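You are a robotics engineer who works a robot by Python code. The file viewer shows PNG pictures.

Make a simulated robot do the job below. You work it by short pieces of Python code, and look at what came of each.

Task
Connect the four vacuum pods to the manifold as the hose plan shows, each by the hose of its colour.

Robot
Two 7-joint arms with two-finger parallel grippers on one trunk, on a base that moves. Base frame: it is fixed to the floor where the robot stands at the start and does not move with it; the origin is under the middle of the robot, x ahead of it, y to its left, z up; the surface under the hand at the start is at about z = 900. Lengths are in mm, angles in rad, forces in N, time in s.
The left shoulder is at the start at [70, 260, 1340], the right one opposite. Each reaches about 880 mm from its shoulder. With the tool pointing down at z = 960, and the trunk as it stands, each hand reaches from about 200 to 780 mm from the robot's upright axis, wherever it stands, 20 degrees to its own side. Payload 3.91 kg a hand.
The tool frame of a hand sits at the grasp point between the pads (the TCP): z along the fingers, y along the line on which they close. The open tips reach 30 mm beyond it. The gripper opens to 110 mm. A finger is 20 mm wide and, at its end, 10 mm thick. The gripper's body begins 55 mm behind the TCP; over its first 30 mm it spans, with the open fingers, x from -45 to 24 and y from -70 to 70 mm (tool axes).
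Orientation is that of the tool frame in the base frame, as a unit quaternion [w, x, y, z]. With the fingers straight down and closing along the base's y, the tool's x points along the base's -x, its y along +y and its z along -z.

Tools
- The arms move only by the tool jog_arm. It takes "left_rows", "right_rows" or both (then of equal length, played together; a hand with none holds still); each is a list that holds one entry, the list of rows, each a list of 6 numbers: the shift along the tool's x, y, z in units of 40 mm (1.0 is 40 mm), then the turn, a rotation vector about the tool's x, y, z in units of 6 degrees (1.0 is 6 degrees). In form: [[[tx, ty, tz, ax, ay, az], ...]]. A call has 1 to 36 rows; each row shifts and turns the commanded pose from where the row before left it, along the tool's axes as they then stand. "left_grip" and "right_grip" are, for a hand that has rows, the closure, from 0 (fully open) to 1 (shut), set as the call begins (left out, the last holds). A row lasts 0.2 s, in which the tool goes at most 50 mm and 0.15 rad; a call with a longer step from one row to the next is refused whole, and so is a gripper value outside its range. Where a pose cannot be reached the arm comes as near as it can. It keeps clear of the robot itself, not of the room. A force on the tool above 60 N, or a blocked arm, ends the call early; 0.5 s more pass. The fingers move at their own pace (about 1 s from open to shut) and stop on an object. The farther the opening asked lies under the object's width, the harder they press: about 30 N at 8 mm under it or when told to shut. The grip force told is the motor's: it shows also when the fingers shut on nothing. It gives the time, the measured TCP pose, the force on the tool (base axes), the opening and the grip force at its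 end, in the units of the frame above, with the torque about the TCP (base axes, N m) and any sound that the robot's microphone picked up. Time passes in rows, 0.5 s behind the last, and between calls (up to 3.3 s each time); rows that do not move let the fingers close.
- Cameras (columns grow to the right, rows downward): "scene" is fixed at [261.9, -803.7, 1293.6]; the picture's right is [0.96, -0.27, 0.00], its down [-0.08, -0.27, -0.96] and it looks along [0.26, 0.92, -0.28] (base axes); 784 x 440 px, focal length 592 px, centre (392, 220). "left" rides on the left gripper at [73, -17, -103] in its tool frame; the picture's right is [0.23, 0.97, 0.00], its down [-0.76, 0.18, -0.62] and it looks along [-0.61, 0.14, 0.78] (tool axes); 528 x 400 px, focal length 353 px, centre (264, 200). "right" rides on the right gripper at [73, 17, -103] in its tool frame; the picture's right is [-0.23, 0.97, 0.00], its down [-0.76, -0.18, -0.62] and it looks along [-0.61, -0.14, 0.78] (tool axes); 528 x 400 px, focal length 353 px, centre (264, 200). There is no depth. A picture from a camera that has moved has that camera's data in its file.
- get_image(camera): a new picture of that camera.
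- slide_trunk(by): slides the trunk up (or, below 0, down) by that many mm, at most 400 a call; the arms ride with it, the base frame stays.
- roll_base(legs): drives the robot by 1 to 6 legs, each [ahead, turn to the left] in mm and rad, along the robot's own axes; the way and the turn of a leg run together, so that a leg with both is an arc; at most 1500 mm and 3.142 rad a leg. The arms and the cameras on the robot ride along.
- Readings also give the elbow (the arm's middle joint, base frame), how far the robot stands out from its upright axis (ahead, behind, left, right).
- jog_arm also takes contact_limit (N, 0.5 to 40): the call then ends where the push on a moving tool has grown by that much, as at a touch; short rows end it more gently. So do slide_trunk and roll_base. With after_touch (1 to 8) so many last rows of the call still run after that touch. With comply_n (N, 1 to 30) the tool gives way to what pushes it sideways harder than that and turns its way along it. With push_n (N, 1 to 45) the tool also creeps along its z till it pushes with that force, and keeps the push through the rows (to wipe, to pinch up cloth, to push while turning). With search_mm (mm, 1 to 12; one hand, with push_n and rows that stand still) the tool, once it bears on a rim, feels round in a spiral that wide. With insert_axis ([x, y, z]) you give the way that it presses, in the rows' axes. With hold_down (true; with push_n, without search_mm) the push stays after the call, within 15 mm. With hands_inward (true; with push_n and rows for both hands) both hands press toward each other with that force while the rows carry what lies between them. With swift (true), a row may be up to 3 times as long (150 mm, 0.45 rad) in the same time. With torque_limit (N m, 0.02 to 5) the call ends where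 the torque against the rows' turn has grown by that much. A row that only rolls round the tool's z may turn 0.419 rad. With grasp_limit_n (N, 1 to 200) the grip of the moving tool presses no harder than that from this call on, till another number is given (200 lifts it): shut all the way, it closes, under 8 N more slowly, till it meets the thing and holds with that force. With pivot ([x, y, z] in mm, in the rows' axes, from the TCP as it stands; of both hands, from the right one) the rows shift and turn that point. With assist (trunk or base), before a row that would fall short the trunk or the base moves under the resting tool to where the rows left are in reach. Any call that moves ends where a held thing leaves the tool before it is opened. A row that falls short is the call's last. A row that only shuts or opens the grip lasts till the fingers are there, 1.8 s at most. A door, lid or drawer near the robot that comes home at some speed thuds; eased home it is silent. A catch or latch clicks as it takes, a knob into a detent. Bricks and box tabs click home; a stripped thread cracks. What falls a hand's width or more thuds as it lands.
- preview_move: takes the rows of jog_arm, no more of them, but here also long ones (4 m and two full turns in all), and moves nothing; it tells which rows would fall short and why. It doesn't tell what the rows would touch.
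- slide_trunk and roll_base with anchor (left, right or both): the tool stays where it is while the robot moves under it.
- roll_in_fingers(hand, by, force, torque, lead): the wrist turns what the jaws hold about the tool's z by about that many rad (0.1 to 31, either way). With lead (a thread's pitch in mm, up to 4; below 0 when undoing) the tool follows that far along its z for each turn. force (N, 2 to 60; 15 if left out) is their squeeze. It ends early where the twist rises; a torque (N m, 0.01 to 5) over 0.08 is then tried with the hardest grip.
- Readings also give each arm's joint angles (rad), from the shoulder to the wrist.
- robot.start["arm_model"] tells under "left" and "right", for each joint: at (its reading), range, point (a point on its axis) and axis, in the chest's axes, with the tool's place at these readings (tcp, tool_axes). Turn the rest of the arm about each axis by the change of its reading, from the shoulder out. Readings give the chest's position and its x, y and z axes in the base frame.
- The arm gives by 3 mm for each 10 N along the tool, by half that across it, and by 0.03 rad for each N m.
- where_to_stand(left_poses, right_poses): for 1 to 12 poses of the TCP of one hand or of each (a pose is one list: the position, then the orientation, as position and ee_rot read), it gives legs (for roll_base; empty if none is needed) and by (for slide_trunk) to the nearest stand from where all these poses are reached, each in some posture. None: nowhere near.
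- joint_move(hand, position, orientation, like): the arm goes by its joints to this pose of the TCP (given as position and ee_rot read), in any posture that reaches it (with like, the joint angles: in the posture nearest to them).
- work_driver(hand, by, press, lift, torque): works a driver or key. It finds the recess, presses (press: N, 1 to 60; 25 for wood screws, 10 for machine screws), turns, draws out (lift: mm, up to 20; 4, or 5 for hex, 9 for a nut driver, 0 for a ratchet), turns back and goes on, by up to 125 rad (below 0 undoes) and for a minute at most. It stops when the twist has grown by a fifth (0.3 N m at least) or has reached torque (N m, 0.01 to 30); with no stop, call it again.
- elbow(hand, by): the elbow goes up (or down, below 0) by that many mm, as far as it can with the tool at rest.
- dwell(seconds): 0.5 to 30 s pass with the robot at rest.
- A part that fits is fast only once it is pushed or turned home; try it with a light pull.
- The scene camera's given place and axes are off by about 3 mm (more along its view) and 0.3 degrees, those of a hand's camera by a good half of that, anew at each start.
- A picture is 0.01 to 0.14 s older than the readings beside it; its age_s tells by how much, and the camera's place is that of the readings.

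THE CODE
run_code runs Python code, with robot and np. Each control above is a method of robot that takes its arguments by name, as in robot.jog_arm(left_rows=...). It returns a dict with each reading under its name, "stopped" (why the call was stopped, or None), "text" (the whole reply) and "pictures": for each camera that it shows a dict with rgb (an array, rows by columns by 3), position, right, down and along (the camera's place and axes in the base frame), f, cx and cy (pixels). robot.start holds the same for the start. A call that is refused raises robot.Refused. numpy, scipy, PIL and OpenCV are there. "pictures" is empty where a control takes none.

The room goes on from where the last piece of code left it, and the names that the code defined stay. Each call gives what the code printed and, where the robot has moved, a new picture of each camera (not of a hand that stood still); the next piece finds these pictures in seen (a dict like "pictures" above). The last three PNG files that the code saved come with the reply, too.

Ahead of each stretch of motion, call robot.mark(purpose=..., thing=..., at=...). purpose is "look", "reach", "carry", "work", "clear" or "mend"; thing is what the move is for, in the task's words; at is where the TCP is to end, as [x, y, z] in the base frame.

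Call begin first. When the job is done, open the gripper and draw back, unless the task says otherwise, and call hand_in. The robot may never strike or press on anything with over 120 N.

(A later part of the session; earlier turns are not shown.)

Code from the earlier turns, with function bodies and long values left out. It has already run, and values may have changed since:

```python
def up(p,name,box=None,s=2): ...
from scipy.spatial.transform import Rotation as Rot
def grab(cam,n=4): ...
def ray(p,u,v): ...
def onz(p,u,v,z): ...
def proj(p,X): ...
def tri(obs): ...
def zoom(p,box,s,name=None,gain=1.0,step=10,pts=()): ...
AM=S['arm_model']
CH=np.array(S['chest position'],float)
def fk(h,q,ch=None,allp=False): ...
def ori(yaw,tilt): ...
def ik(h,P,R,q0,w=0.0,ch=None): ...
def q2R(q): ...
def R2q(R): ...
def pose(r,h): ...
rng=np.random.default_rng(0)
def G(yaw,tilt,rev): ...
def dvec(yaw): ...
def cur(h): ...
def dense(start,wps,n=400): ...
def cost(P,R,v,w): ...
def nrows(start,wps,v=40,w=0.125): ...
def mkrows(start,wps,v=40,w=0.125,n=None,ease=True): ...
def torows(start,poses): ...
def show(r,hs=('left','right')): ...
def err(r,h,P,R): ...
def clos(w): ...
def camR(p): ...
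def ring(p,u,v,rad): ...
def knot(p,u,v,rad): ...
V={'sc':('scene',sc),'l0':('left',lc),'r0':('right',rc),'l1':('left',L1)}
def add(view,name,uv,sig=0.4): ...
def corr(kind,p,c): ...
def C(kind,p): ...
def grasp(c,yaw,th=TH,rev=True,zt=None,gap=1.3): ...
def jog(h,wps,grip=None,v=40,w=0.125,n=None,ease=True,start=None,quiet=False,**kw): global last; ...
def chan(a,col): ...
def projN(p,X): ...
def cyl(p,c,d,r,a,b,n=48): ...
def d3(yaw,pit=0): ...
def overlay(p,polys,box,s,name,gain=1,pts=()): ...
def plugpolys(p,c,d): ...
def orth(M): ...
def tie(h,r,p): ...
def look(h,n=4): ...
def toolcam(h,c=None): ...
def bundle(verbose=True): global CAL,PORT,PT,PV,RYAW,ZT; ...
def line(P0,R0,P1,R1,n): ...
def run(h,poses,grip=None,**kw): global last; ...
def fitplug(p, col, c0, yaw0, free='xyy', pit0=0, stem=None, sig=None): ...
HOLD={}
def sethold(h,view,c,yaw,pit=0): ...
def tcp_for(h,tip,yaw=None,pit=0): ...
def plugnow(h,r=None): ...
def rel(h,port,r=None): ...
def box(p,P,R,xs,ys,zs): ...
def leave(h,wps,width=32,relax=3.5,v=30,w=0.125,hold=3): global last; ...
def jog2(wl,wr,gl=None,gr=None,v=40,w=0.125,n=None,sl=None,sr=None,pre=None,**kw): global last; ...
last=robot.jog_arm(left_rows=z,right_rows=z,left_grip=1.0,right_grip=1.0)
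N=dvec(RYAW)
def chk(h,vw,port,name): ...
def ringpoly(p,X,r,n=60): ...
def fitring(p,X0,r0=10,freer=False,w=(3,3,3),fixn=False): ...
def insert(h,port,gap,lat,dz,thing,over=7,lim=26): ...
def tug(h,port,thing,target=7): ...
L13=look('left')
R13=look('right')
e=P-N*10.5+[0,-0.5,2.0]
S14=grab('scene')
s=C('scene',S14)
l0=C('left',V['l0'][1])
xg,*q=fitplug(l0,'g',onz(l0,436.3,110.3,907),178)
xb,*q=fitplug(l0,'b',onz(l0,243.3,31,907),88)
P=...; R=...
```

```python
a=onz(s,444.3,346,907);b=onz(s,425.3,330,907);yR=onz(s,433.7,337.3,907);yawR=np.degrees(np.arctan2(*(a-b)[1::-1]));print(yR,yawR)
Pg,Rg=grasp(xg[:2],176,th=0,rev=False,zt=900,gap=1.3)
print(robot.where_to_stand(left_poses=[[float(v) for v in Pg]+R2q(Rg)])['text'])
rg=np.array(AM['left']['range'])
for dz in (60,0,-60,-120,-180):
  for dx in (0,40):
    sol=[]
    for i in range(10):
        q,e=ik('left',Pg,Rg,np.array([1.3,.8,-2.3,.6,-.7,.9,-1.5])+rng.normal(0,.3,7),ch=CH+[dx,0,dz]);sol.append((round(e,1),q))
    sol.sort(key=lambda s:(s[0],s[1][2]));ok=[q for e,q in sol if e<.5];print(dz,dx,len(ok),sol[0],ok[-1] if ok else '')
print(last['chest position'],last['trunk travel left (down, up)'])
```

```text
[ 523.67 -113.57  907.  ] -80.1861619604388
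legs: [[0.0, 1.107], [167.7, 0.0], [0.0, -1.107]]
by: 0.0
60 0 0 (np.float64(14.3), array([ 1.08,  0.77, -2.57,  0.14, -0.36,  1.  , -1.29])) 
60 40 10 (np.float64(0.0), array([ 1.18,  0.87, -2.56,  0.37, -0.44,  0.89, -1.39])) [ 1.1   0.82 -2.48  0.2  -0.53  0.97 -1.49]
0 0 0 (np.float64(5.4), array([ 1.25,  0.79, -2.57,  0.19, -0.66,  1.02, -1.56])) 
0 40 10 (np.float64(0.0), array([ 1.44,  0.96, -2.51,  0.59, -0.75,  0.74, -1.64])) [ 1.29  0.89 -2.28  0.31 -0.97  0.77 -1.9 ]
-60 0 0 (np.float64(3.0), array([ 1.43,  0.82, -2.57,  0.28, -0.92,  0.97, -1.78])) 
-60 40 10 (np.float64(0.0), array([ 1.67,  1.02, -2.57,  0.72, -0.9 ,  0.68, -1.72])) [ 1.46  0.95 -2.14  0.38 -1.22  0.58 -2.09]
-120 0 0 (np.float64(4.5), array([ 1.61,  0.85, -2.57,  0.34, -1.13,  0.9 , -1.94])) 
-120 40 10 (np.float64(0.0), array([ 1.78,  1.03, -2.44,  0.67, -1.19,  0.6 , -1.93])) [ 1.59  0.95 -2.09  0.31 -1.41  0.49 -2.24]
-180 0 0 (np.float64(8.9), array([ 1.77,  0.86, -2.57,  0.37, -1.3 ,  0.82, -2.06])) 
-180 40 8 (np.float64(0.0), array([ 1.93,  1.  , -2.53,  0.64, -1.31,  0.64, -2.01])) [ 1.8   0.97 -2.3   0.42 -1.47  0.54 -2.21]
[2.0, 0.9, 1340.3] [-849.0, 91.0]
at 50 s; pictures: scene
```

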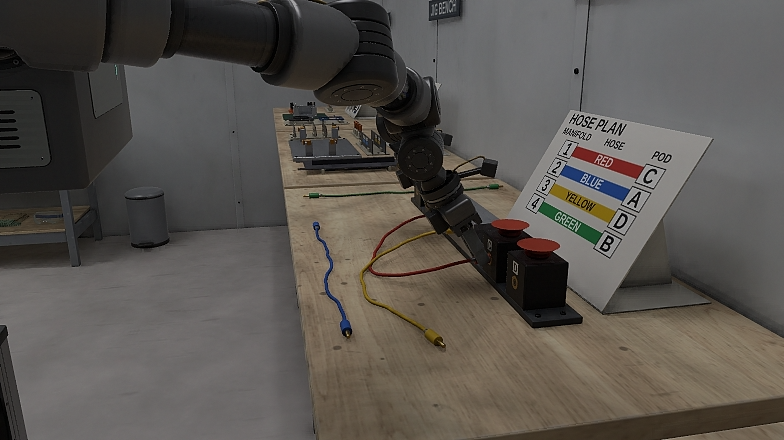

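```python
def grasp2(c,yaw,th,roll,gap=1.2,ahead=6.5,openw=28):
    R=Rot.from_rotvec(dvec(yaw)*np.radians(roll)).as_matrix()@G(yaw,th,False)
    # pad line through the plug axis; lowest open fingertip corner 'gap' above the table
    low=min((R@np.array([x,y,30]))[2] for x in(-9.4,9.4) for y in (-openw/2-7,openw/2+7))
    z=900+gap-low;d=dvec(yaw)
    zt=(907-z)/R[2,2]
    front=max((R@np.array([x,0,30]))@d for x in(-9.4,9.4))
    off=R[:,2]*zt;off=off-d*(off@d)
    P=np.array([c[0],c[1],907.])-off-d*(front+ahead-13);return P,R
P,R=cur('left')
for th,ro in [(-4,0),(-5,0),(-4,-3),(-4,3),(-5,-3),(0,-4),(0,4)]:
    Pg,Rg=grasp2(xg[:2],176,th,ro)
    q,e=ik('left',Pg,Rg,np.array([1.4,.9,-2.5,.6,-.7,.8,-1.6]),ch=np.array([1,0,1340.]))
    print(th,ro,Pg,Rg[:,2],q,round(e,1),robot.preview_move(left_rows=[mkrows((P,R),[(P+[-15,0,40],R),(Pg+[0,-10,70],Rg),(Pg,Rg)])])['text'][:140])
```

```text
-4 0 [495.65 749.18 931.78] [ 0.07 -0.   -1.  ] [ 1.34  0.87 -2.55  0.39 -0.58  0.9  -1.5 ] 0.0 every row is in reach
-5 0 [495.11 749.22 931.91] [ 0.09 -0.01 -1.  ] [ 1.38  0.9  -2.57  0.47 -0.54  0.85 -1.47] 0.0 every row is in reach
-4 -3 [495.55 747.83 932.84] [ 0.07  0.05 -1.  ] [ 1.41  0.91 -2.51  0.52 -0.65  0.73 -1.55] 0.0 every row is in reach
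-4 3 [495.74 750.53 932.84] [ 0.07 -0.06 -1.  ] [ 1.19  0.81 -2.57  0.12 -0.48  1.13 -1.43] 1.5 every row is in reach
-5 -3 [495.02 747.86 932.96] [ 0.09  0.05 -0.99] [ 1.43  0.93 -2.51  0.57 -0.63  0.7  -1.54] 0.0 every row is in reach
0 -4 [497.63 747.25 932.59] [ 0.    0.07 -1.  ] [ 1.28  0.78 -2.55  0.23 -0.72  0.92 -1.59] 0.0 every row is in reach
0 4 [497.88 750.82 932.59] [-0.   -0.07 -1.  ] [ 1.22  0.8  -2.57  0.16 -0.58  1.1  -1.51] 13.3 left hand would fall short: row 13, 14 (row 13: joint 3 at its end (1 is at the shoulder); short by 3.0 mm and 0.0 rad; the last pose is in
at 50 s; pictures: scene
```

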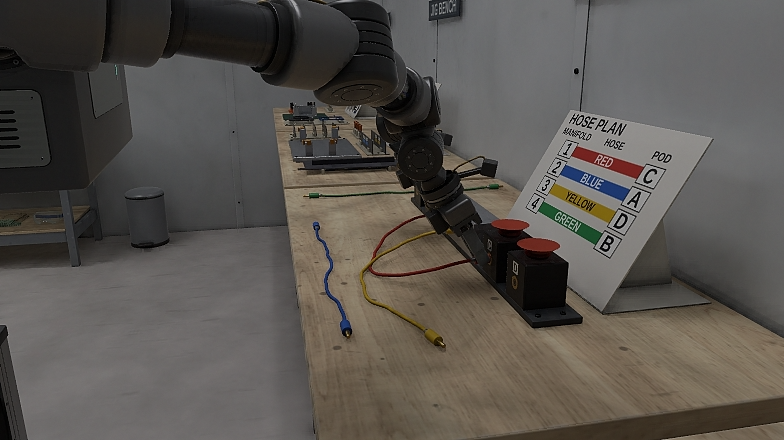

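```python
def cmdstart(h):
    # commanded pose, estimated from the force that the arm bears
    P,R=cur(h);f=np.array(last[h+'_ft_force']);return P-N*(f@N)/2.0,R
def prelude(h,hold=3):
    P,R=cur(h);return torows(cmdstart(h),[(P,R)]*hold)
PgL,RgL=grasp2(xg[:2],175.5,-5,-1.5);PgR,RgR=grasp(yR[:2],yawR,th=30,zt=900,gap=1.5)
Pl,Rl=cur('left');Pr,Rr=cur('right')
wl=[(Pl+[-12,0,34],Rl),([590,520,1045],G(175.5,-12,0)),(PgL+[8,-35,68],RgL),(PgL+[0,0,45],RgL)]
wr=[(Pr+[-14,0,30],Rr),([575,-30,1025],G(-42,30,1)),(PgR+[0,3,45],RgR)]
robot.mark(purpose='reach',thing='yellow hose, free plug (right hand); green hose, near plug (left hand)',at=[float(v) for v in PgR])
jog2(wl,wr,gl=clos(32),gr=clos(32),v=36,w=0.12,pre=(prelude('left'),prelude('right')))
L15=look('left');R15=look('right')
c=C('left',L15);xg2,*q=fitplug(c,'g',xg[:3],xg[3]);print(xg2,q)
d=C('right',R15);xy2,*q=fitplug(d,'y',yR,yawR);print(xy2,q)
overlay(c,plugpolys(c,xg2[:3],d3(xg2[3])),(150,40,380,260),4,'a.png')
overlay(d,plugpolys(d,xy2[:3],d3(xy2[3])),(150,40,380,260),4,'b.png')
```

```text
t 53.9 stopped: None
left [493.1 748.  977.5] F [0.0, -0.4, 0.1] M [0.02, 0.01, 0.01] w 31.7 g 0.0 q [ 1.46  0.93 -2.31  0.46 -0.94  0.68 -1.84]
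right [522.1 -98.1 977.7] F [0.7, -0.4, 0.2] M [-0.01, 0.0, -0.01] w 31.5 g 0.0 q [ 1.64 -0.25 -2.31  1.31 -1.37  0.15  1.35]
  > left joints allow a turn about the tool's z of: [1.396, -4.887]
  > right joints allow a turn about the tool's z of: [1.571, -4.363]
16 rows; err [-1.96 -0.55  0.06] [ 0.08 -0.11 -0.14] [ 0.74 -0.89  0.57] [-0.04  0.22  0.12]
[492.17 748.12 907.   175.18   0.  ] [np.float64(-0.22224301633161758), np.float64(0.23272327262418457), 77]
[ 524.32 -115.61  907.    -79.68    0.  ] [np.float64(0.25091081332058707), np.float64(0.25392538871187753), 83]
at 54 s; pictures: scene, right, left, a.png, b.png
```

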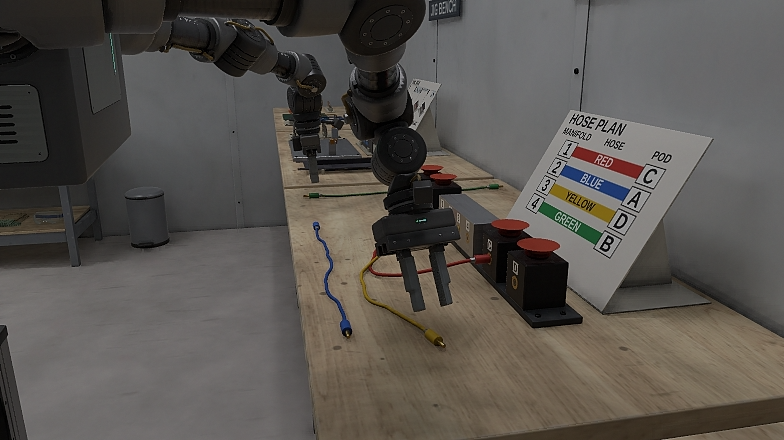

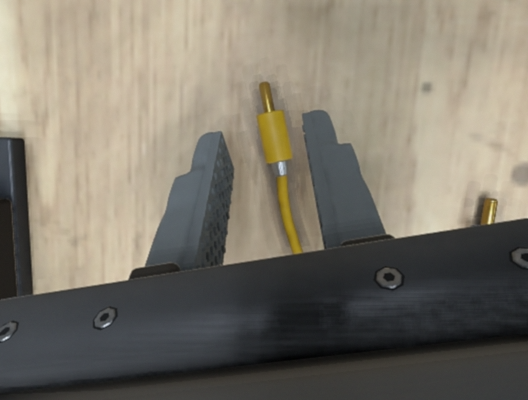

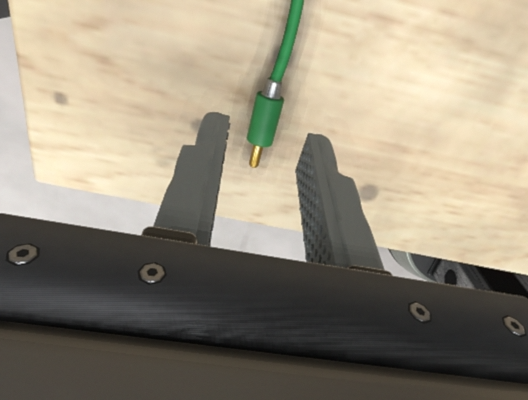

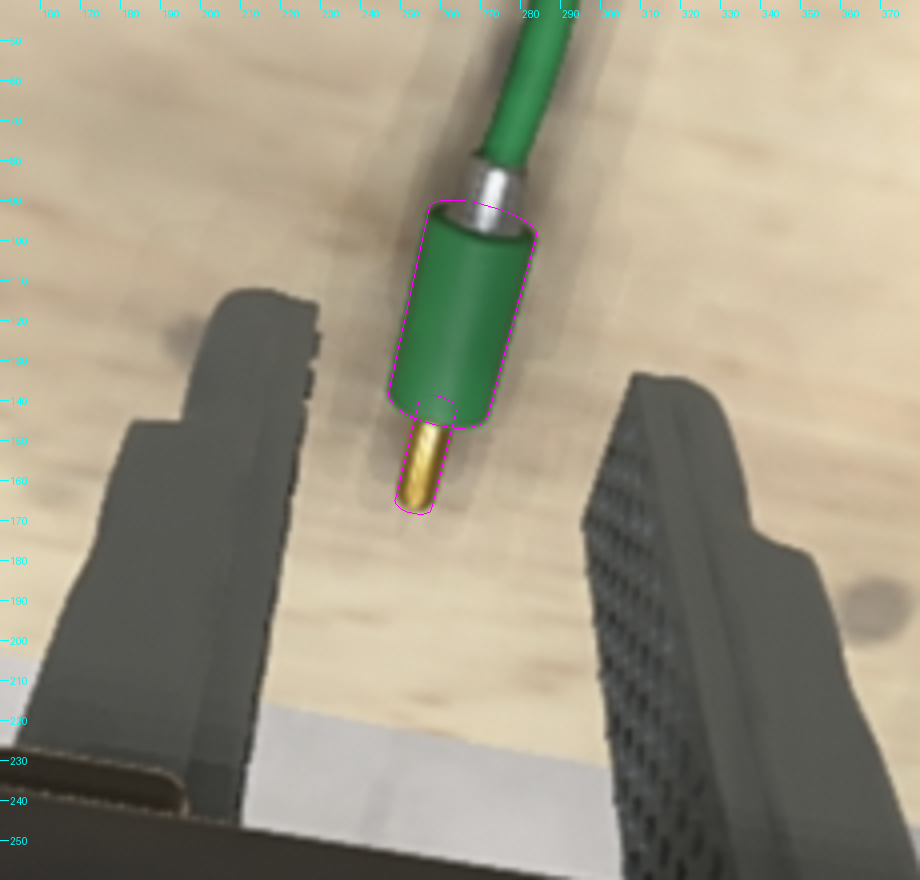

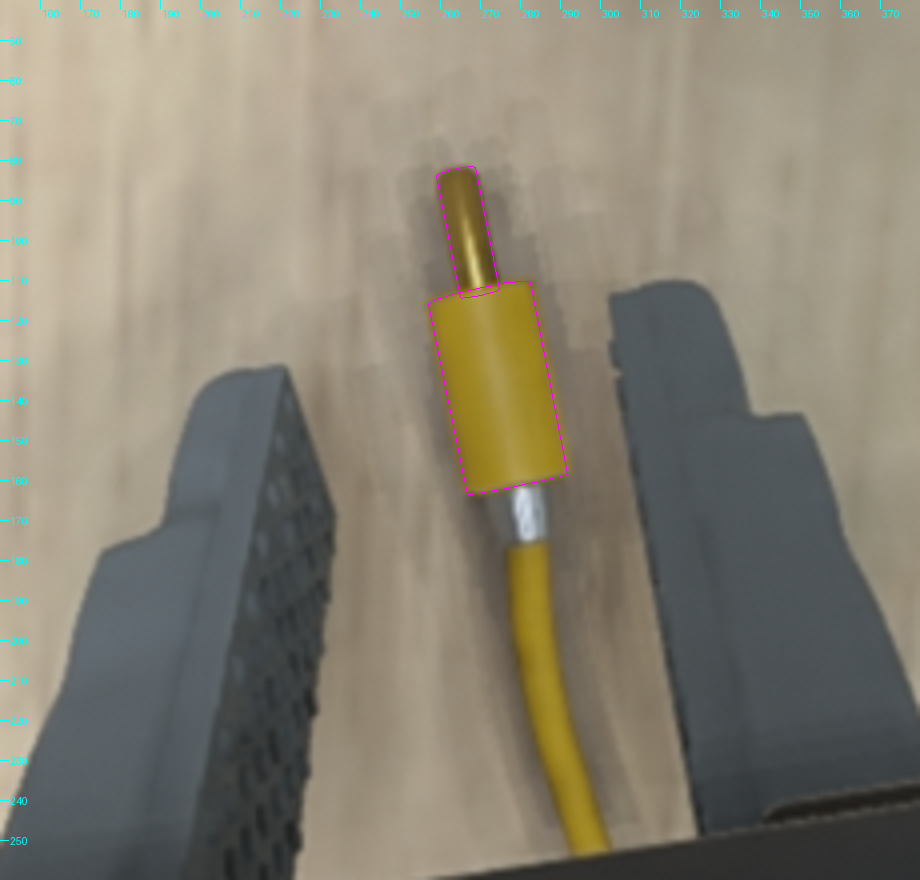

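```python
PgL,RgL=grasp2(xg2[:2],xg2[3],-5,-1.5,gap=1.0,openw=32);PgR,RgR=grasp(xy2[:2],xy2[3],th=30,zt=900,gap=1.4);print(PgL,PgR)
robot.mark(purpose='reach',thing='yellow hose, free plug (right hand); green hose, near plug (left hand)',at=[float(v) for v in PgR])
jog2([(PgL,RgL)],[(PgR,RgR)],n=6)
L16=look('left');R16=look('right');XX={}
for h,vw,x0,col in (('left',L16,xg2,'g'),('right',R16,xy2,'y')):
    c=C(h,vw);x,*q=fitplug(c,col,x0[:3],x0[3]);XX[h]=x;print(h,x,'in tool',vw['R'].T@(x[:3]-vw['P']),fitplug(c,col,x0[:3],x0[3],free='xyzy')[0])
c=C('left',L16);overlay(c,plugpolys(c,XX['left'][:3],d3(XX['left'][3])),(190,80,340,250),5,'a.png')
```

```text
[492.36 747.44 932.3 ] [ 521.9  -102.28  932.03]
t 55.5 stopped: None
left [494.5 746.8 932.2] F [-0.7, -0.6, 0.8] M [0.03, 0.0, -0.01] w 31.7 g 0.1 q [ 1.3   0.87 -2.36  0.34 -0.76  0.79 -1.72]
right [ 521.5 -101.5  930.4] F [0.0, -0.6, 1.0] M [0.02, 0.0, 0.0] w 31.5 g 0.0 q [ 1.54 -0.27 -2.36  1.22 -1.33  0.1   1.32]
  > left joints allow a turn about the tool's z of: [1.396, -4.712]
  > right joints allow a turn about the tool's z of: [1.745, -4.363]
6 rows; err [ 2.14 -0.64 -0.1 ] [ 0.21  0.12 -0.04] [-0.4   0.78 -1.63] [-0.13  0.08  0.07]
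left [493.31 748.16 907.   175.02   0.  ] in tool [-3.48 -0.5  25.02] [492.6  748.11 905.77 175.05   0.  ]
right [ 524.19 -115.06  907.    -79.87    0.  ] in tool [ 0.24 -0.23 27.17] [ 524.21 -115.06  906.88  -79.88    0.  ]
at 56 s; pictures: scene, right, left, a.png
```

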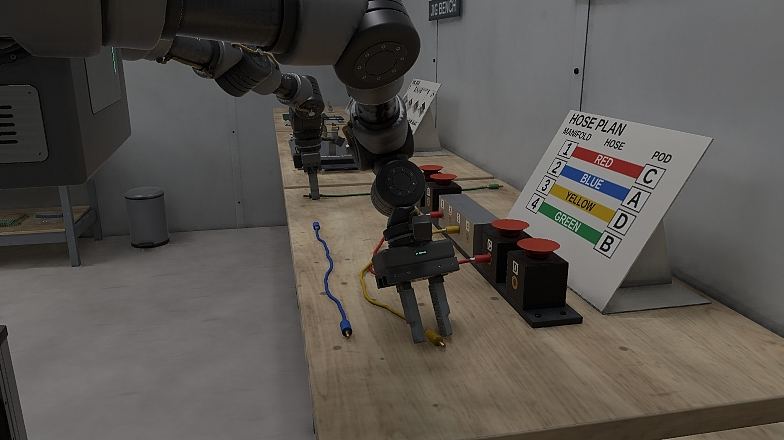

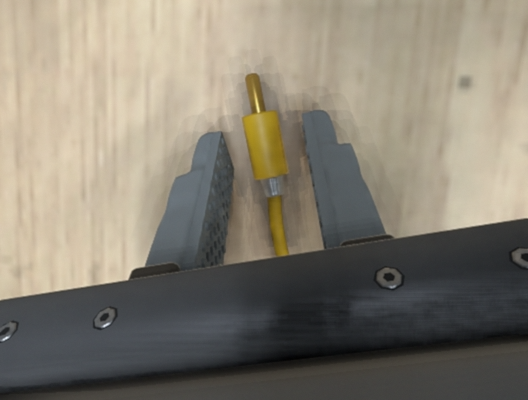

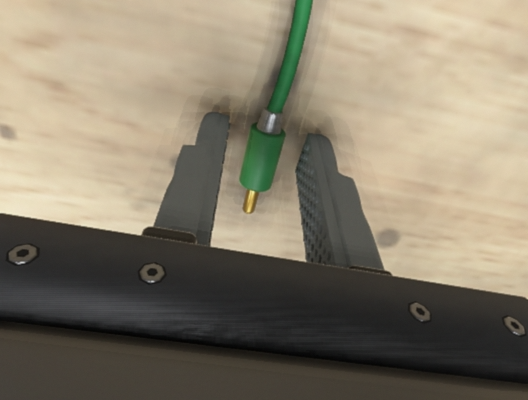

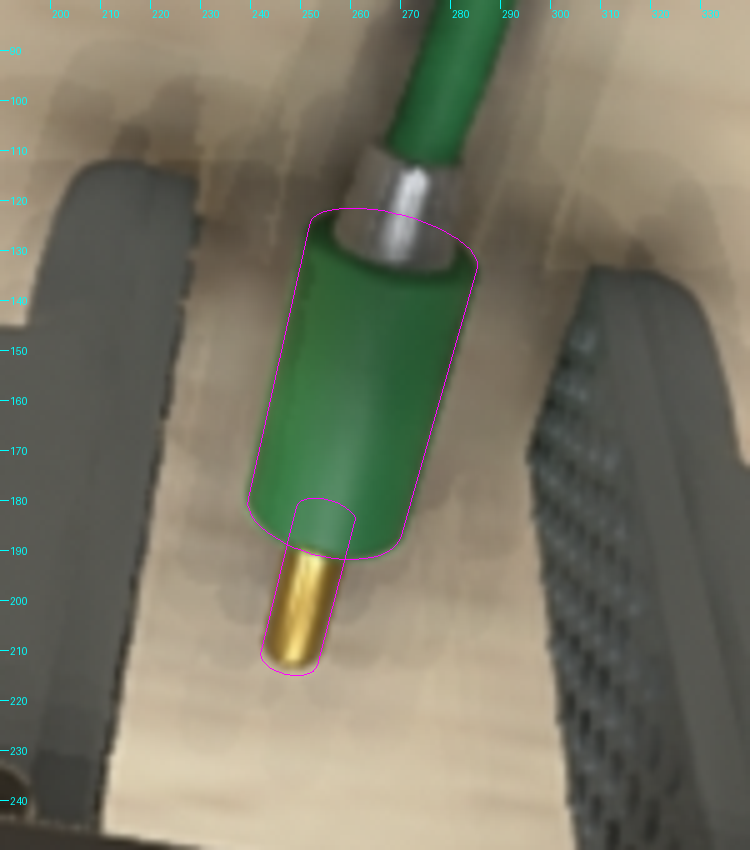

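```python
z=[[[0.]*6]*4]
last=robot.jog_arm(left_rows=z,right_rows=z,left_grip=1.0,right_grip=1.0);show(last)
assert 12<last['left_grip_width']<15 and 12<last['right_grip_width']<15
L17=look('left')
sethold('left',L16,XX['left'][:3]+[-0.2,0,-0.3],XX['left'][3]);sethold('right',R16,XX['right'][:3],XX['right'][3])
PiR,RiR=tcp_for('right',PORT['D']-N*9);Pr,Rr=cur('right')
robot.mark(purpose='carry',thing='yellow hose to pod D',at=[float(v) for v in tcp_for('right',PORT['D']+N*16)[0]])
jog('right',[(Pr+[2,2,25],G(-74,30,1)),([560,-72,985],G(-36,30,1)),(PiR-N*22+[0,-2,5],G(RYAW-3,30,1)),(PiR,RiR)],v=22,w=0.11)
R18=look('right');S18=grab('scene');print(rel('right','D'))
chk('right',R18,'D','b.png')
s=C('scene',S18);overlay(s,plugpolys(s,*plugnow('right')),(465,250,535,305),14,'c.png',gain=2,pts=[proj(s,PORT[k]) for k in 'D'])
c=C('left',L17);overlay(c,plugpolys(c,L17['P']+L17['R']@HOLD['left'][0],L17['R']@HOLD['left'][1]),(190,80,340,250),4,'a.png')
```

```text
t 56.9 stopped: None
left [494.6 747.1 931.8] F [0.8, 0.2, -0.1] M [0.01, 0.02, -0.03] w 13.5 g 29.8 q [ 1.3   0.86 -2.36  0.34 -0.75  0.8  -1.71]
right [ 521.4 -101.6  930.4] F [0.0, 0.9, 0.1] M [-0.01, 0.02, 0.01] w 13.3 g 29.8 q [ 1.54 -0.27 -2.36  1.23 -1.33  0.1   1.32]
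  > left joints allow a turn about the tool's z of: [1.396, -4.712]
  > right joints allow a turn about the tool's z of: [1.745, -4.363]
hold [-3.7  0.  25.3] [-1.    0.   -0.09] tilt -4.956176113590267
hold [ 0.24  0.   27.17] [0.87 0.   0.5 ] tilt 30.062049163719273
t 60.4 stopped: None
right [627.5 -43.5 968.2] F [-0.3, -0.2, -0.2] M [-0.03, -0.01, -0.01] w 13.3 g 30.2 q [ 1.6  -0.04 -2.2   1.37 -0.93 -0.38 -0.04]
  > right joints allow a turn about the tool's z of: [6.283, -3.142]
15 rows; err [-0.76 -0.08  0.26] [ 0.2   0.12 -0.17]
[-9.81 -0.19  0.16]
D [246.38  49.32]
at 60 s; pictures: scene, right, left, b.png, c.png, a.png
```

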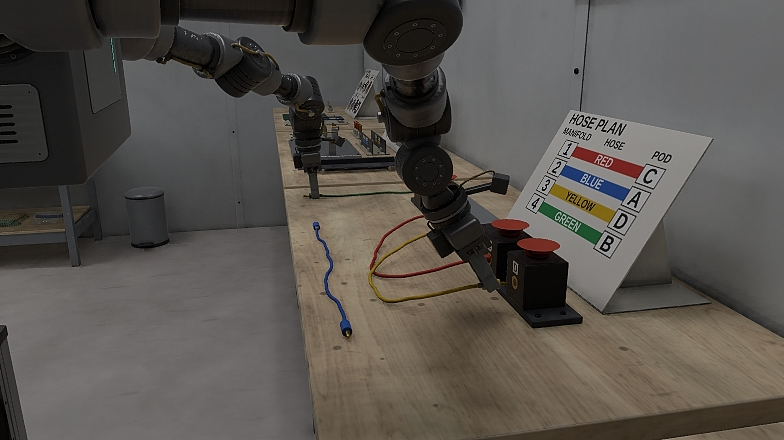

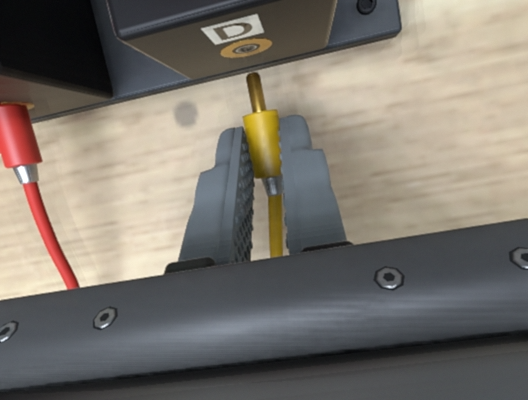

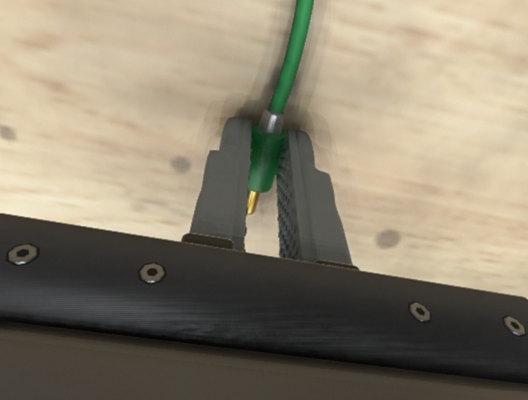

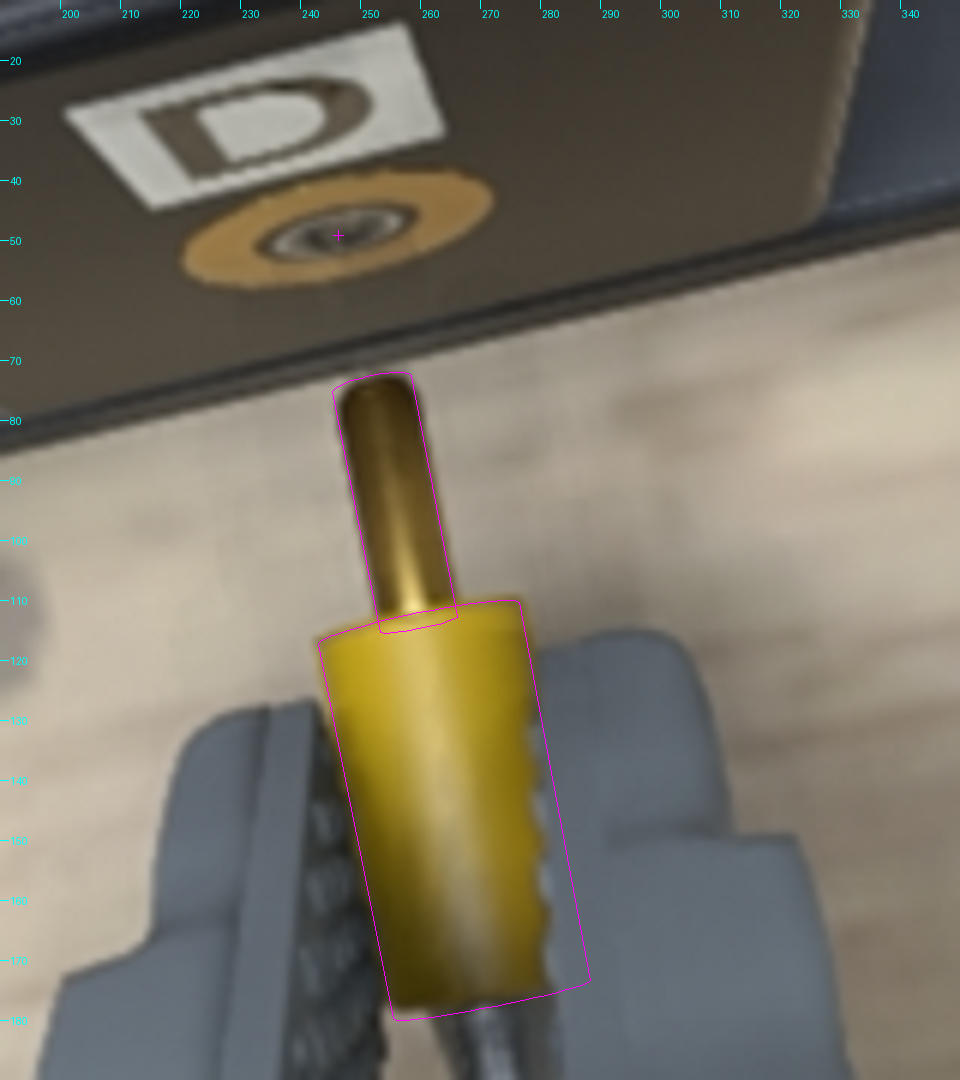

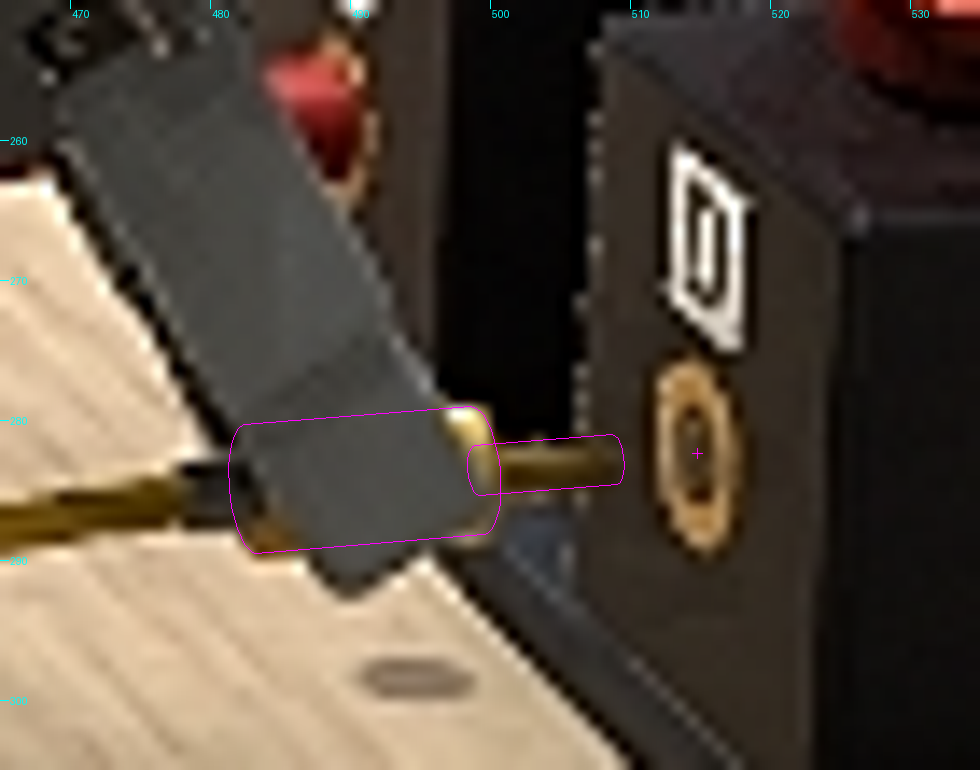

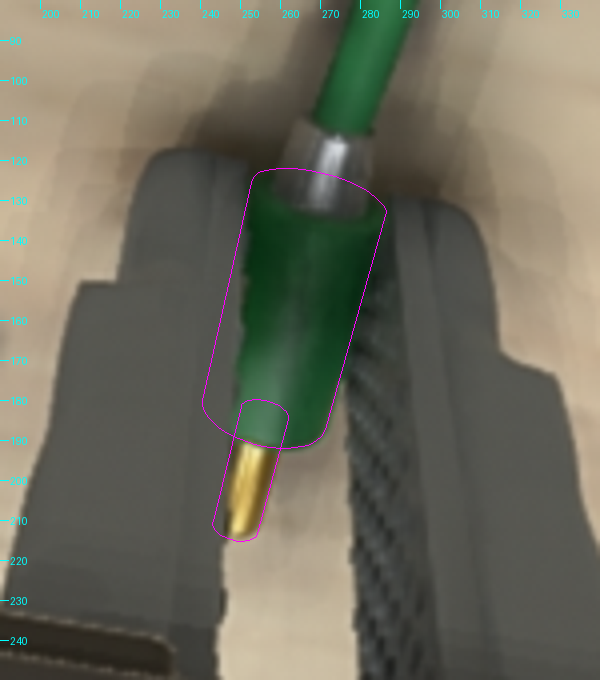

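```python
insert('right','D',10.0,0.4,0.6,'push yellow plug into pod D')
if 'snap' in last['text']: tug('right','D','light pull on yellow plug in pod D')
R19=look('right');zoom(R19,(180,60,340,200),5,'a.png')
```

```text
t 64.3 stopped: None
right [654.3 -45.9 968.9] F [-13.2, -1.7, 2.9] M [-0.02, 0.25, -0.05] w 13.3 g 30.1 q [ 1.56 -0.04 -2.15  1.22 -0.93 -0.33 -0.18]
  > right joints allow a turn about the tool's z of: [6.283, -2.967]
  > heard: snap
[16.9  -0.62  0.52]
t 65.6 stopped: None
right [654.  -45.8 968.6] F [5.5, -0.9, -2.1] M [-0.02, -0.06, -0.01] w 13.3 g 29.9 q [ 1.56 -0.03 -2.14  1.25 -0.94 -0.36 -0.16]
  > right joints allow a turn about the tool's z of: [6.283, -3.142]
[16.88 -0.53  0.73]
at 66 s; pictures: scene, right, a.png
```

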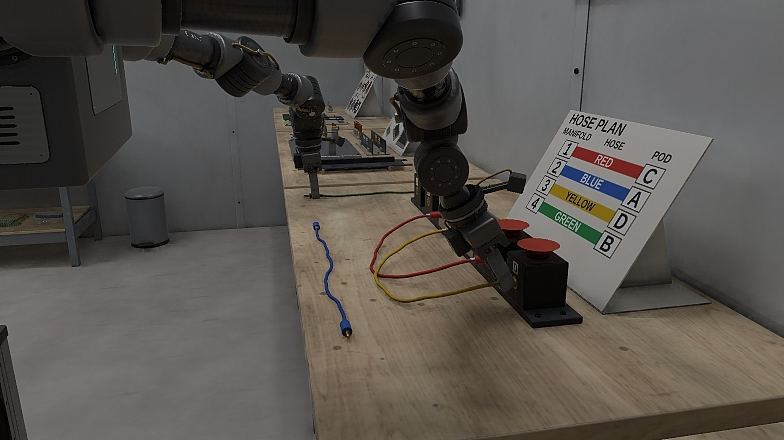

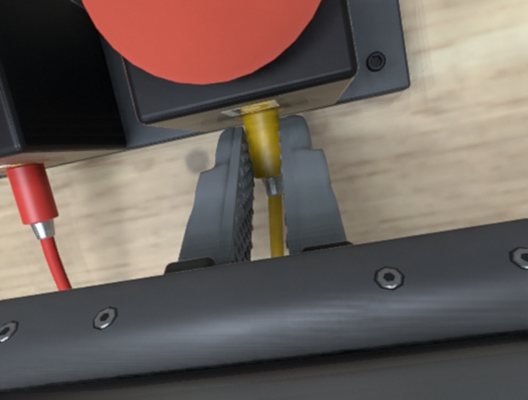

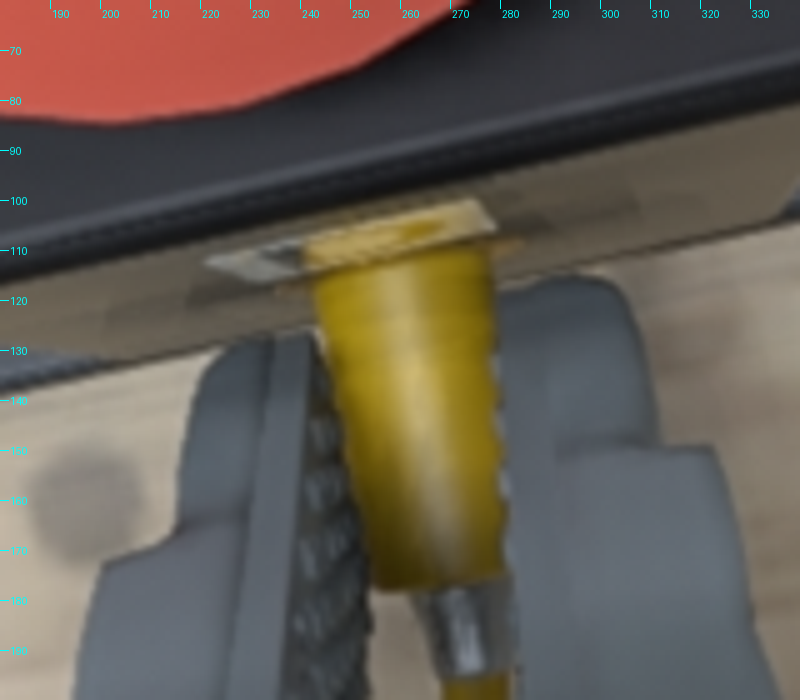

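```python
Pl,Rl=cur('left');Pr,Rr=cur('right')
gs=lambda y:G(y,-5,0)
wl=[(Pl+[-15,0,35],gs(177)),([375,715,1085],gs(195)),([318,590,1135],gs(218)),([335,400,1130],gs(243))]
wr=[(Pr+[-14,0,32],Rr),([590,-130,1110],G(RYAW,22,1)),([500,-330,1250],G(RYAW,5,1))]
PiL,RiL=tcp_for('left',PORT['4']-N*10);print(PiL)
w2=[([420,185,1085],gs(282)),([555,160,1020],gs(328)),(PiL-N*22+[0,-1,5],gs(RYAW-4)),(PiL,RiL)]
print(robot.preview_move(left_rows=[mkrows((Pl,Rl),wl+w2,v=60,w=0.2)])['text'])
print(robot.preview_move(right_rows=[mkrows((Pr,Rr),wr)])['text'])
```

```text
[657.33 181.84 970.06]
left hand would fall short: row 5, 6, 7, 8, 9, 10, 11, 12 (row 5: joint 3, 5 at its end (1 is at the shoulder); short by 42.0 mm and 0.122 rad; another posture of the arm reaches the last pose; with assist the robot looks for a place from which the rows are in reach)
every row is in reach
at 66 s; pictures: scene
```

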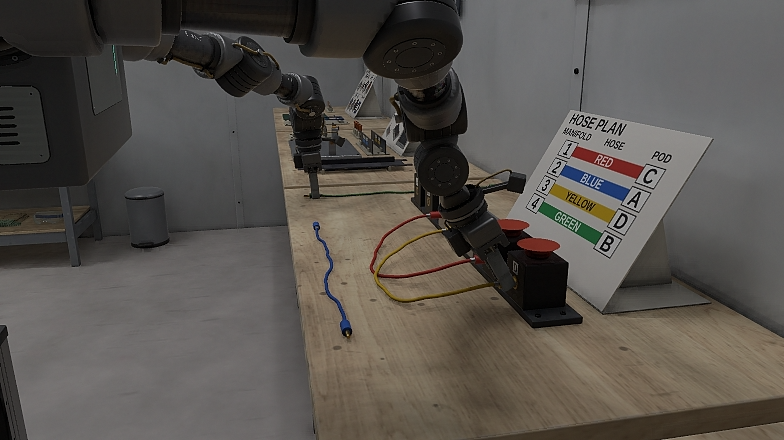

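```python
def lean(P,R,a):
    o=np.array(P[:2],float)-[70,260];o/=np.linalg.norm(o)
    return np.array(P,float),Rot.from_rotvec(np.array([o[1],-o[0],0])*np.radians(a)).as_matrix()@R
for a in (15,25):
    wl=[lean(Pl+[-15,0,35],gs(177),a*0.25),lean([375,715,1075],gs(195),a),lean([325,590,1120],gs(218),a),lean([345,400,1115],gs(243),a)]
    w2=[lean([425,185,1080],gs(282),a*0.7),lean([555,160,1020],gs(328),a*0.3),(PiL-N*22+[0,-1,5],gs(RYAW-4)),(PiL,RiL)]
    print(a,wl[1][1][:,2],robot.preview_move(left_rows=[mkrows((Pl,Rl),wl+w2,v=50,w=0.17)])['text'])
```

```text
15 [ 0.23  0.23 -0.95] left hand would fall short: row 10, 11, 12, 13, 14, 15, 16, 17, 18, 19, 20, 21, 22, 23, 24, 25 (row 10: joint 4 at its end (1 is at the shoulder); short by 19.0 mm and 0.035 rad; another posture of the arm reaches the last pose; with assist the robot looks for a place from which the rows are in reach)
25 [ 0.32  0.37 -0.88] left hand would fall short: row 9, 10, 11, 12, 13, 14, 15, 16, 17, 18, 19, 20, 21, 22, 23, 24, 25, 26 (row 9: joint 4 at its end (1 is at the shoulder); short by 6.0 mm and 0.017 rad; another posture of the arm reaches the last pose; with assist the robot looks for a place from which the rows are in reach)
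at 66 s; pictures: scene
```

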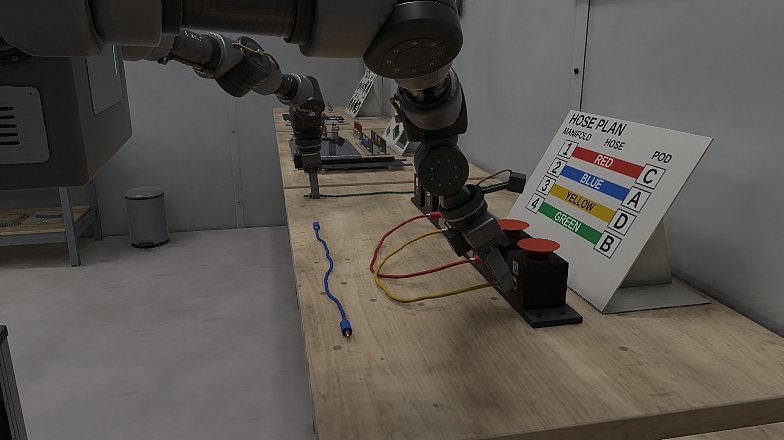

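```python
def tract(wps,F=np.array([1010,709.])):
    P,_=dense((Pl,Rl),wps,200);out=[]
    for p in P:
        h=max(p[2]-25-903,1);s=np.sqrt(h*h+500*h);reach=516-(s-250*np.arccosh(1+h/250));d=F-p[:2];n=np.linalg.norm(d)
        if n>reach:F=p[:2]+d/n*reach
        u=(F-p[:2])/np.linalg.norm(F-p[:2]);c=np.array([729,636])-p[:2];t=np.clip(c@u,0,np.linalg.norm(F-p[:2])+29);out.append(np.linalg.norm(c-u*t))
    return F,min(out)
for a,b,z in [(14,6,1060),(18,8,1060),(10,0,1040),(14,0,1050)]:
    wl=[lean(Pl+[-20,0,35],gs(177),a*0.25),lean([290,720,z],gs(195),a),lean([300,610,z+15],gs(218),a),lean([385,420,z+15],gs(245),b)]
    w2=[lean([445,150,z+5],gs(285),b*0.5),lean([560,145,1015],gs(328),0),(PiL-N*22+[0,-1,5],gs(RYAW-4)),(PiL,RiL)]
    print(a,b,z,tract(wl+w2),robot.preview_move(left_rows=[mkrows((Pl,Rl),wl+w2,v=50,w=0.17)])['text'][:200])
```

```text
14 6 1060 (array([644.46, 576.76]), np.float64(40.78787043510456)) left hand would fall short: row 16, 17, 18, 19, 20, 21, 22, 23, 24, 25, 26, 27 (row 16: joint 1, 2 at its end (1 is at the shoulder); short by 19.0 mm and 0.035 rad; another posture of the arm reaches
18 8 1060 (array([644.46, 576.76]), np.float64(40.78164217309216)) left hand would fall short: row 16, 17, 18, 19, 20, 21, 22, 23, 24, 25, 26, 27 (row 16: joint 1, 2 at its end (1 is at the shoulder); short by 22.0 mm and 0.035 rad; another posture of the arm reaches
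10 0 1040 (array([655.33, 581.54]), np.float64(33.476347239955196)) left hand would fall short: row 10, 16, 17, 18, 19, 20, 21, 22, 23, 24, 25, 26, 27 (row 10: joint 5 at its end (1 is at the shoulder); short by 32.0 mm and 0.07 rad; another posture of the arm reaches
14 0 1050 (array([649.96, 579.2 ]), np.float64(37.07309695190793)) left hand would fall short: row 10, 16, 17, 18, 19, 20, 21, 22, 23, 24, 25, 26, 27 (row 10: joint 5 at its end (1 is at the shoulder); short by 34.0 mm and 0.087 rad; another posture of the arm reache
at 66 s; pictures: scene
```

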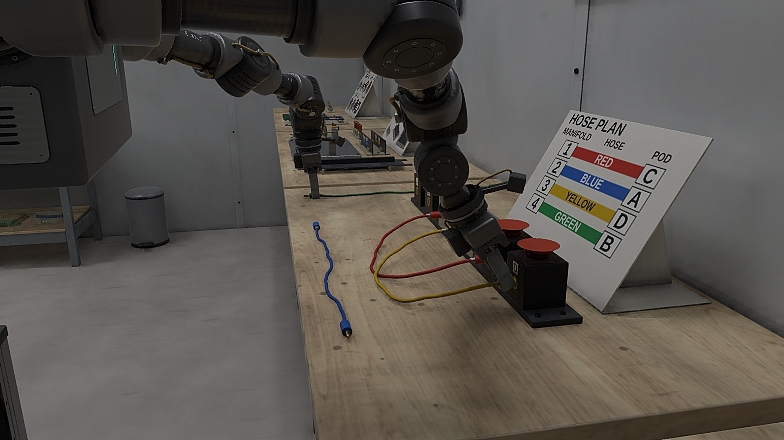

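```python
import time
t0=time.time();good=[]
def cand(x):
    x1,y1,z1,a1,x2,y2,z2,a2,x3,y3,z3,a3,x4,y4,z4=x
    wl=[lean(Pl+[-20,0,35],gs(177),a1*0.25),lean([x1,y1,z1],gs(195),a1),lean([x2,y2,z2],gs(218),a2),lean([x3,y3,z3],gs(245),a3)]
    w2=[lean([x4,y4,z4],gs(285),a3*0.5),lean([565,145,1015],gs(328),0),(PiL-N*22+[0,-1,5],gs(RYAW-4)),(PiL,RiL)]
    return wl,w2
n=0
while time.time()-t0<50 and len(good)<10:
    z=rng.uniform(1040,1200);a=rng.uniform(15,45)
    x=[rng.uniform(290,420),rng.uniform(700,760),z-20,a,rng.uniform(340,450),rng.uniform(580,640),z+10,a*rng.uniform(.7,1.1),rng.uniform(400,500),420,z,a*rng.uniform(.3,.9),rng.uniform(440,520),rng.uniform(130,200),(z+1060)/2]
    wl,w2=cand(x);F,cl=tract(wl+w2)
    if cl<18: continue
    n+=1;t=robot.preview_move(left_rows=[mkrows((Pl,Rl),wl+w2,v=45,w=0.14,n=34)])['text']
    if 'would fall short' not in t: good.append((cl,x,F));print(np.round(x),F,round(cl))
print(n,len(good))
```

```text
[ 310.  727. 1087.   39.  411.  595. 1117.   34.  413.  420. 1107.   18.  485.  156. 1084.] [663.56 582.88] 30
[ 307.  743. 1093.   23.  447.  596. 1123.   18.  452.  420. 1113.   10.  451.  146. 1087.] [653.87 559.93] 27
[ 295.  718. 1094.   22.  447.  593. 1124.   24.  490.  420. 1114.   14.  458.  178. 1087.] [669.98 585.49] 27
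75 3
at 66 s; pictures: scene
```

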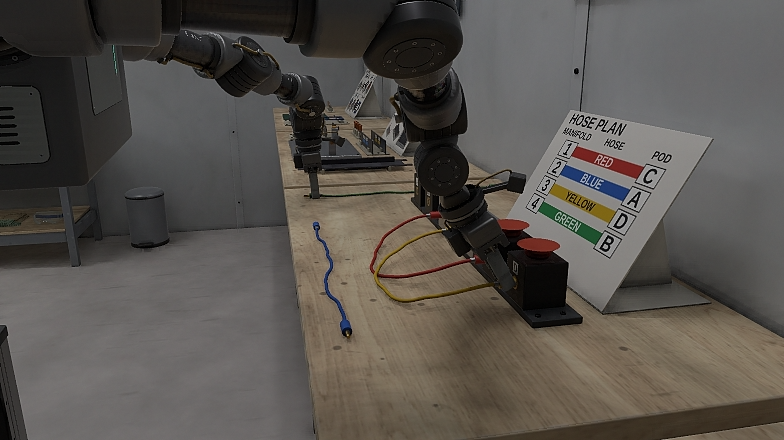

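```python
for x in ([295,738,1093,23,430,596,1118,18,448,420,1108,10,451,146,1082],[300,740,1093,23,440,596,1121,18,452,420,1111,10,451,146,1085],good[1][1]):
    wl,w2=cand(x);t=robot.preview_move(left_rows=[mkrows((Pl,Rl),wl+w2,v=45,w=0.14,n=34)])['text'];print(tract(wl+w2),t[:100])
    if 'would fall short' not in t: break
robot.mark(purpose='carry',thing='green hose to manifold port 4 (right hand lets go of the yellow plug and draws back)',at=[float(v) for v in tcp_for('left',PORT['4']+N*16)[0]])
jog2(wl,wr,gr=clos(40),v=36,w=0.12,pre=([[0.]*6]*3,prelude('right')))
S20=grab('scene');zoom(S20,(270,60,520,320),4,'a.png',gain=1.7)
```

```text
(array([649.92, 564.5 ]), np.float64(34.252224566899926)) left hand would fall short: row 11 (row 11: joint 5 at its end (1 is at the shoulder); short by 19.0
(array([651.85, 562.  ]), np.float64(30.937773753363693)) every row is in reach
t 71.0 stopped: None
left [ 452.4  419.9 1111.5] F [0.2, 0.3, -0.1] M [-0.01, 0.0, 0.0] w 13.5 g 30.6 q [ 2.05  1.02 -2.15  2.17 -1.34 -0.13  0.67]
right [ 499.1 -329.9 1249.4] F [-0.4, -0.1, 1.2] M [0.01, -0.02, 0.01] w 40.1 g 0.0 q [ 2.33  0.73 -2.15  1.94 -1.31  0.41 -0.38]
  > left joints allow a turn about the tool's z of: [3.665, -2.269]
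  > right joints allow a turn about the tool's z of: [3.316, -2.618]
20 rows; err [ 0.4 -0.1  0.5] [-0.44 -0.07 -0.01] [-0.9  0.1 -0.6] [ 0.06 -0.05  0.51]
at 71 s; pictures: scene, right, left, a.png
```

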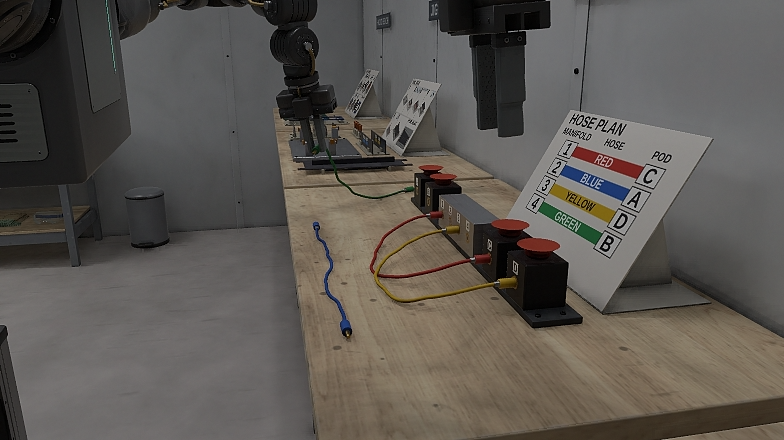

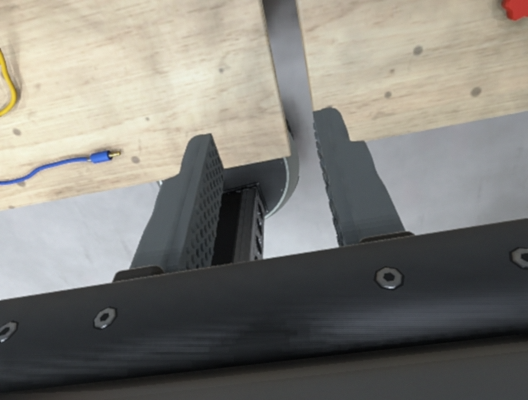

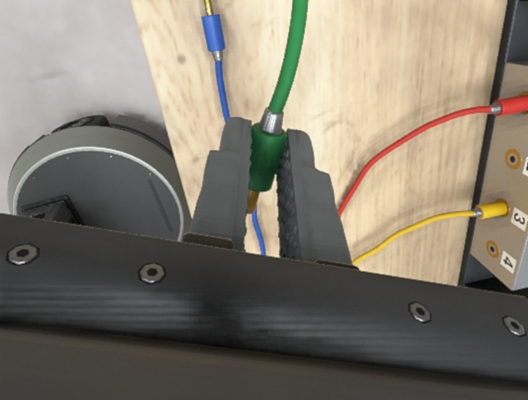

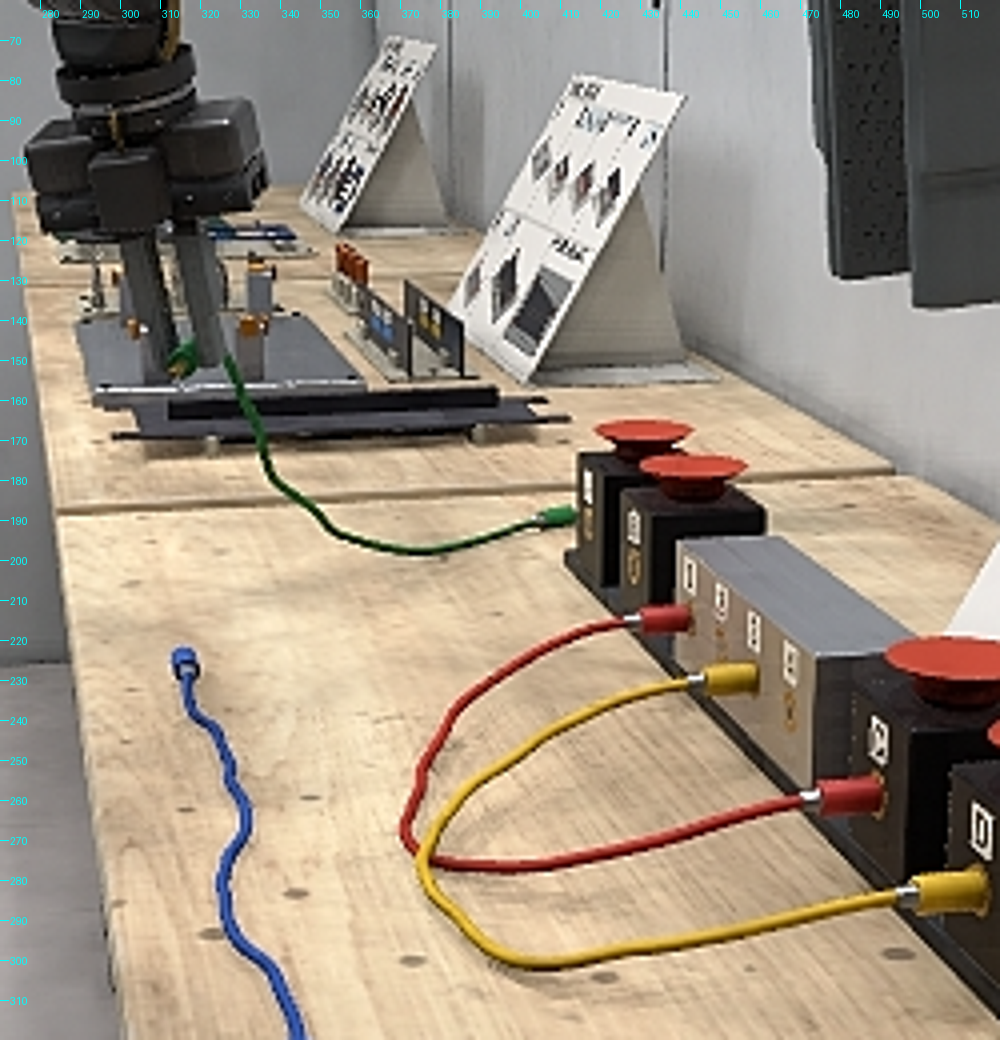

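```python
s=C('scene',S20);print(onz(s,409.5,189,907))
jog('left',w2,v=34,w=0.12)
L21=look('left');S21=grab('scene');print(rel('left','4'))
c=C('left',L21);overlay(c,plugpolys(c,L21['P']+L21['R']@HOLD['left'][0],L21['R']@HOLD['left'][1]),(190,110,340,270),6,'a.png',pts=[proj(c,PORT['4'])]);print(proj(c,PORT['4']))
s=C('scene',S21);overlay(s,plugpolys(s,*plugnow('left')),(425,205,495,260),14,'c.png',gain=2,pts=[proj(s,PORT[k]) for k in '4'])
```

```text
[765.98 749.1  907.  ]
t 75.7 stopped: None
left [657.6 182.3 969.5] F [1.1, 0.0, -0.9] M [0.05, 0.01, -0.04] w 13.5 g 29.7 q [ 1.52 -0.02 -2.27  0.59 -1.17  0.58  2.2 ]
  > left joints allow a turn about the tool's z of: [5.411, -1.047]
21 rows; err [ 0.27  0.46 -0.56] [ 0.04 -0.14  0.16]
[-9.7   0.58 -0.49]
[243.69 228.24]
at 76 s; pictures: scene, left, a.png, c.png
```

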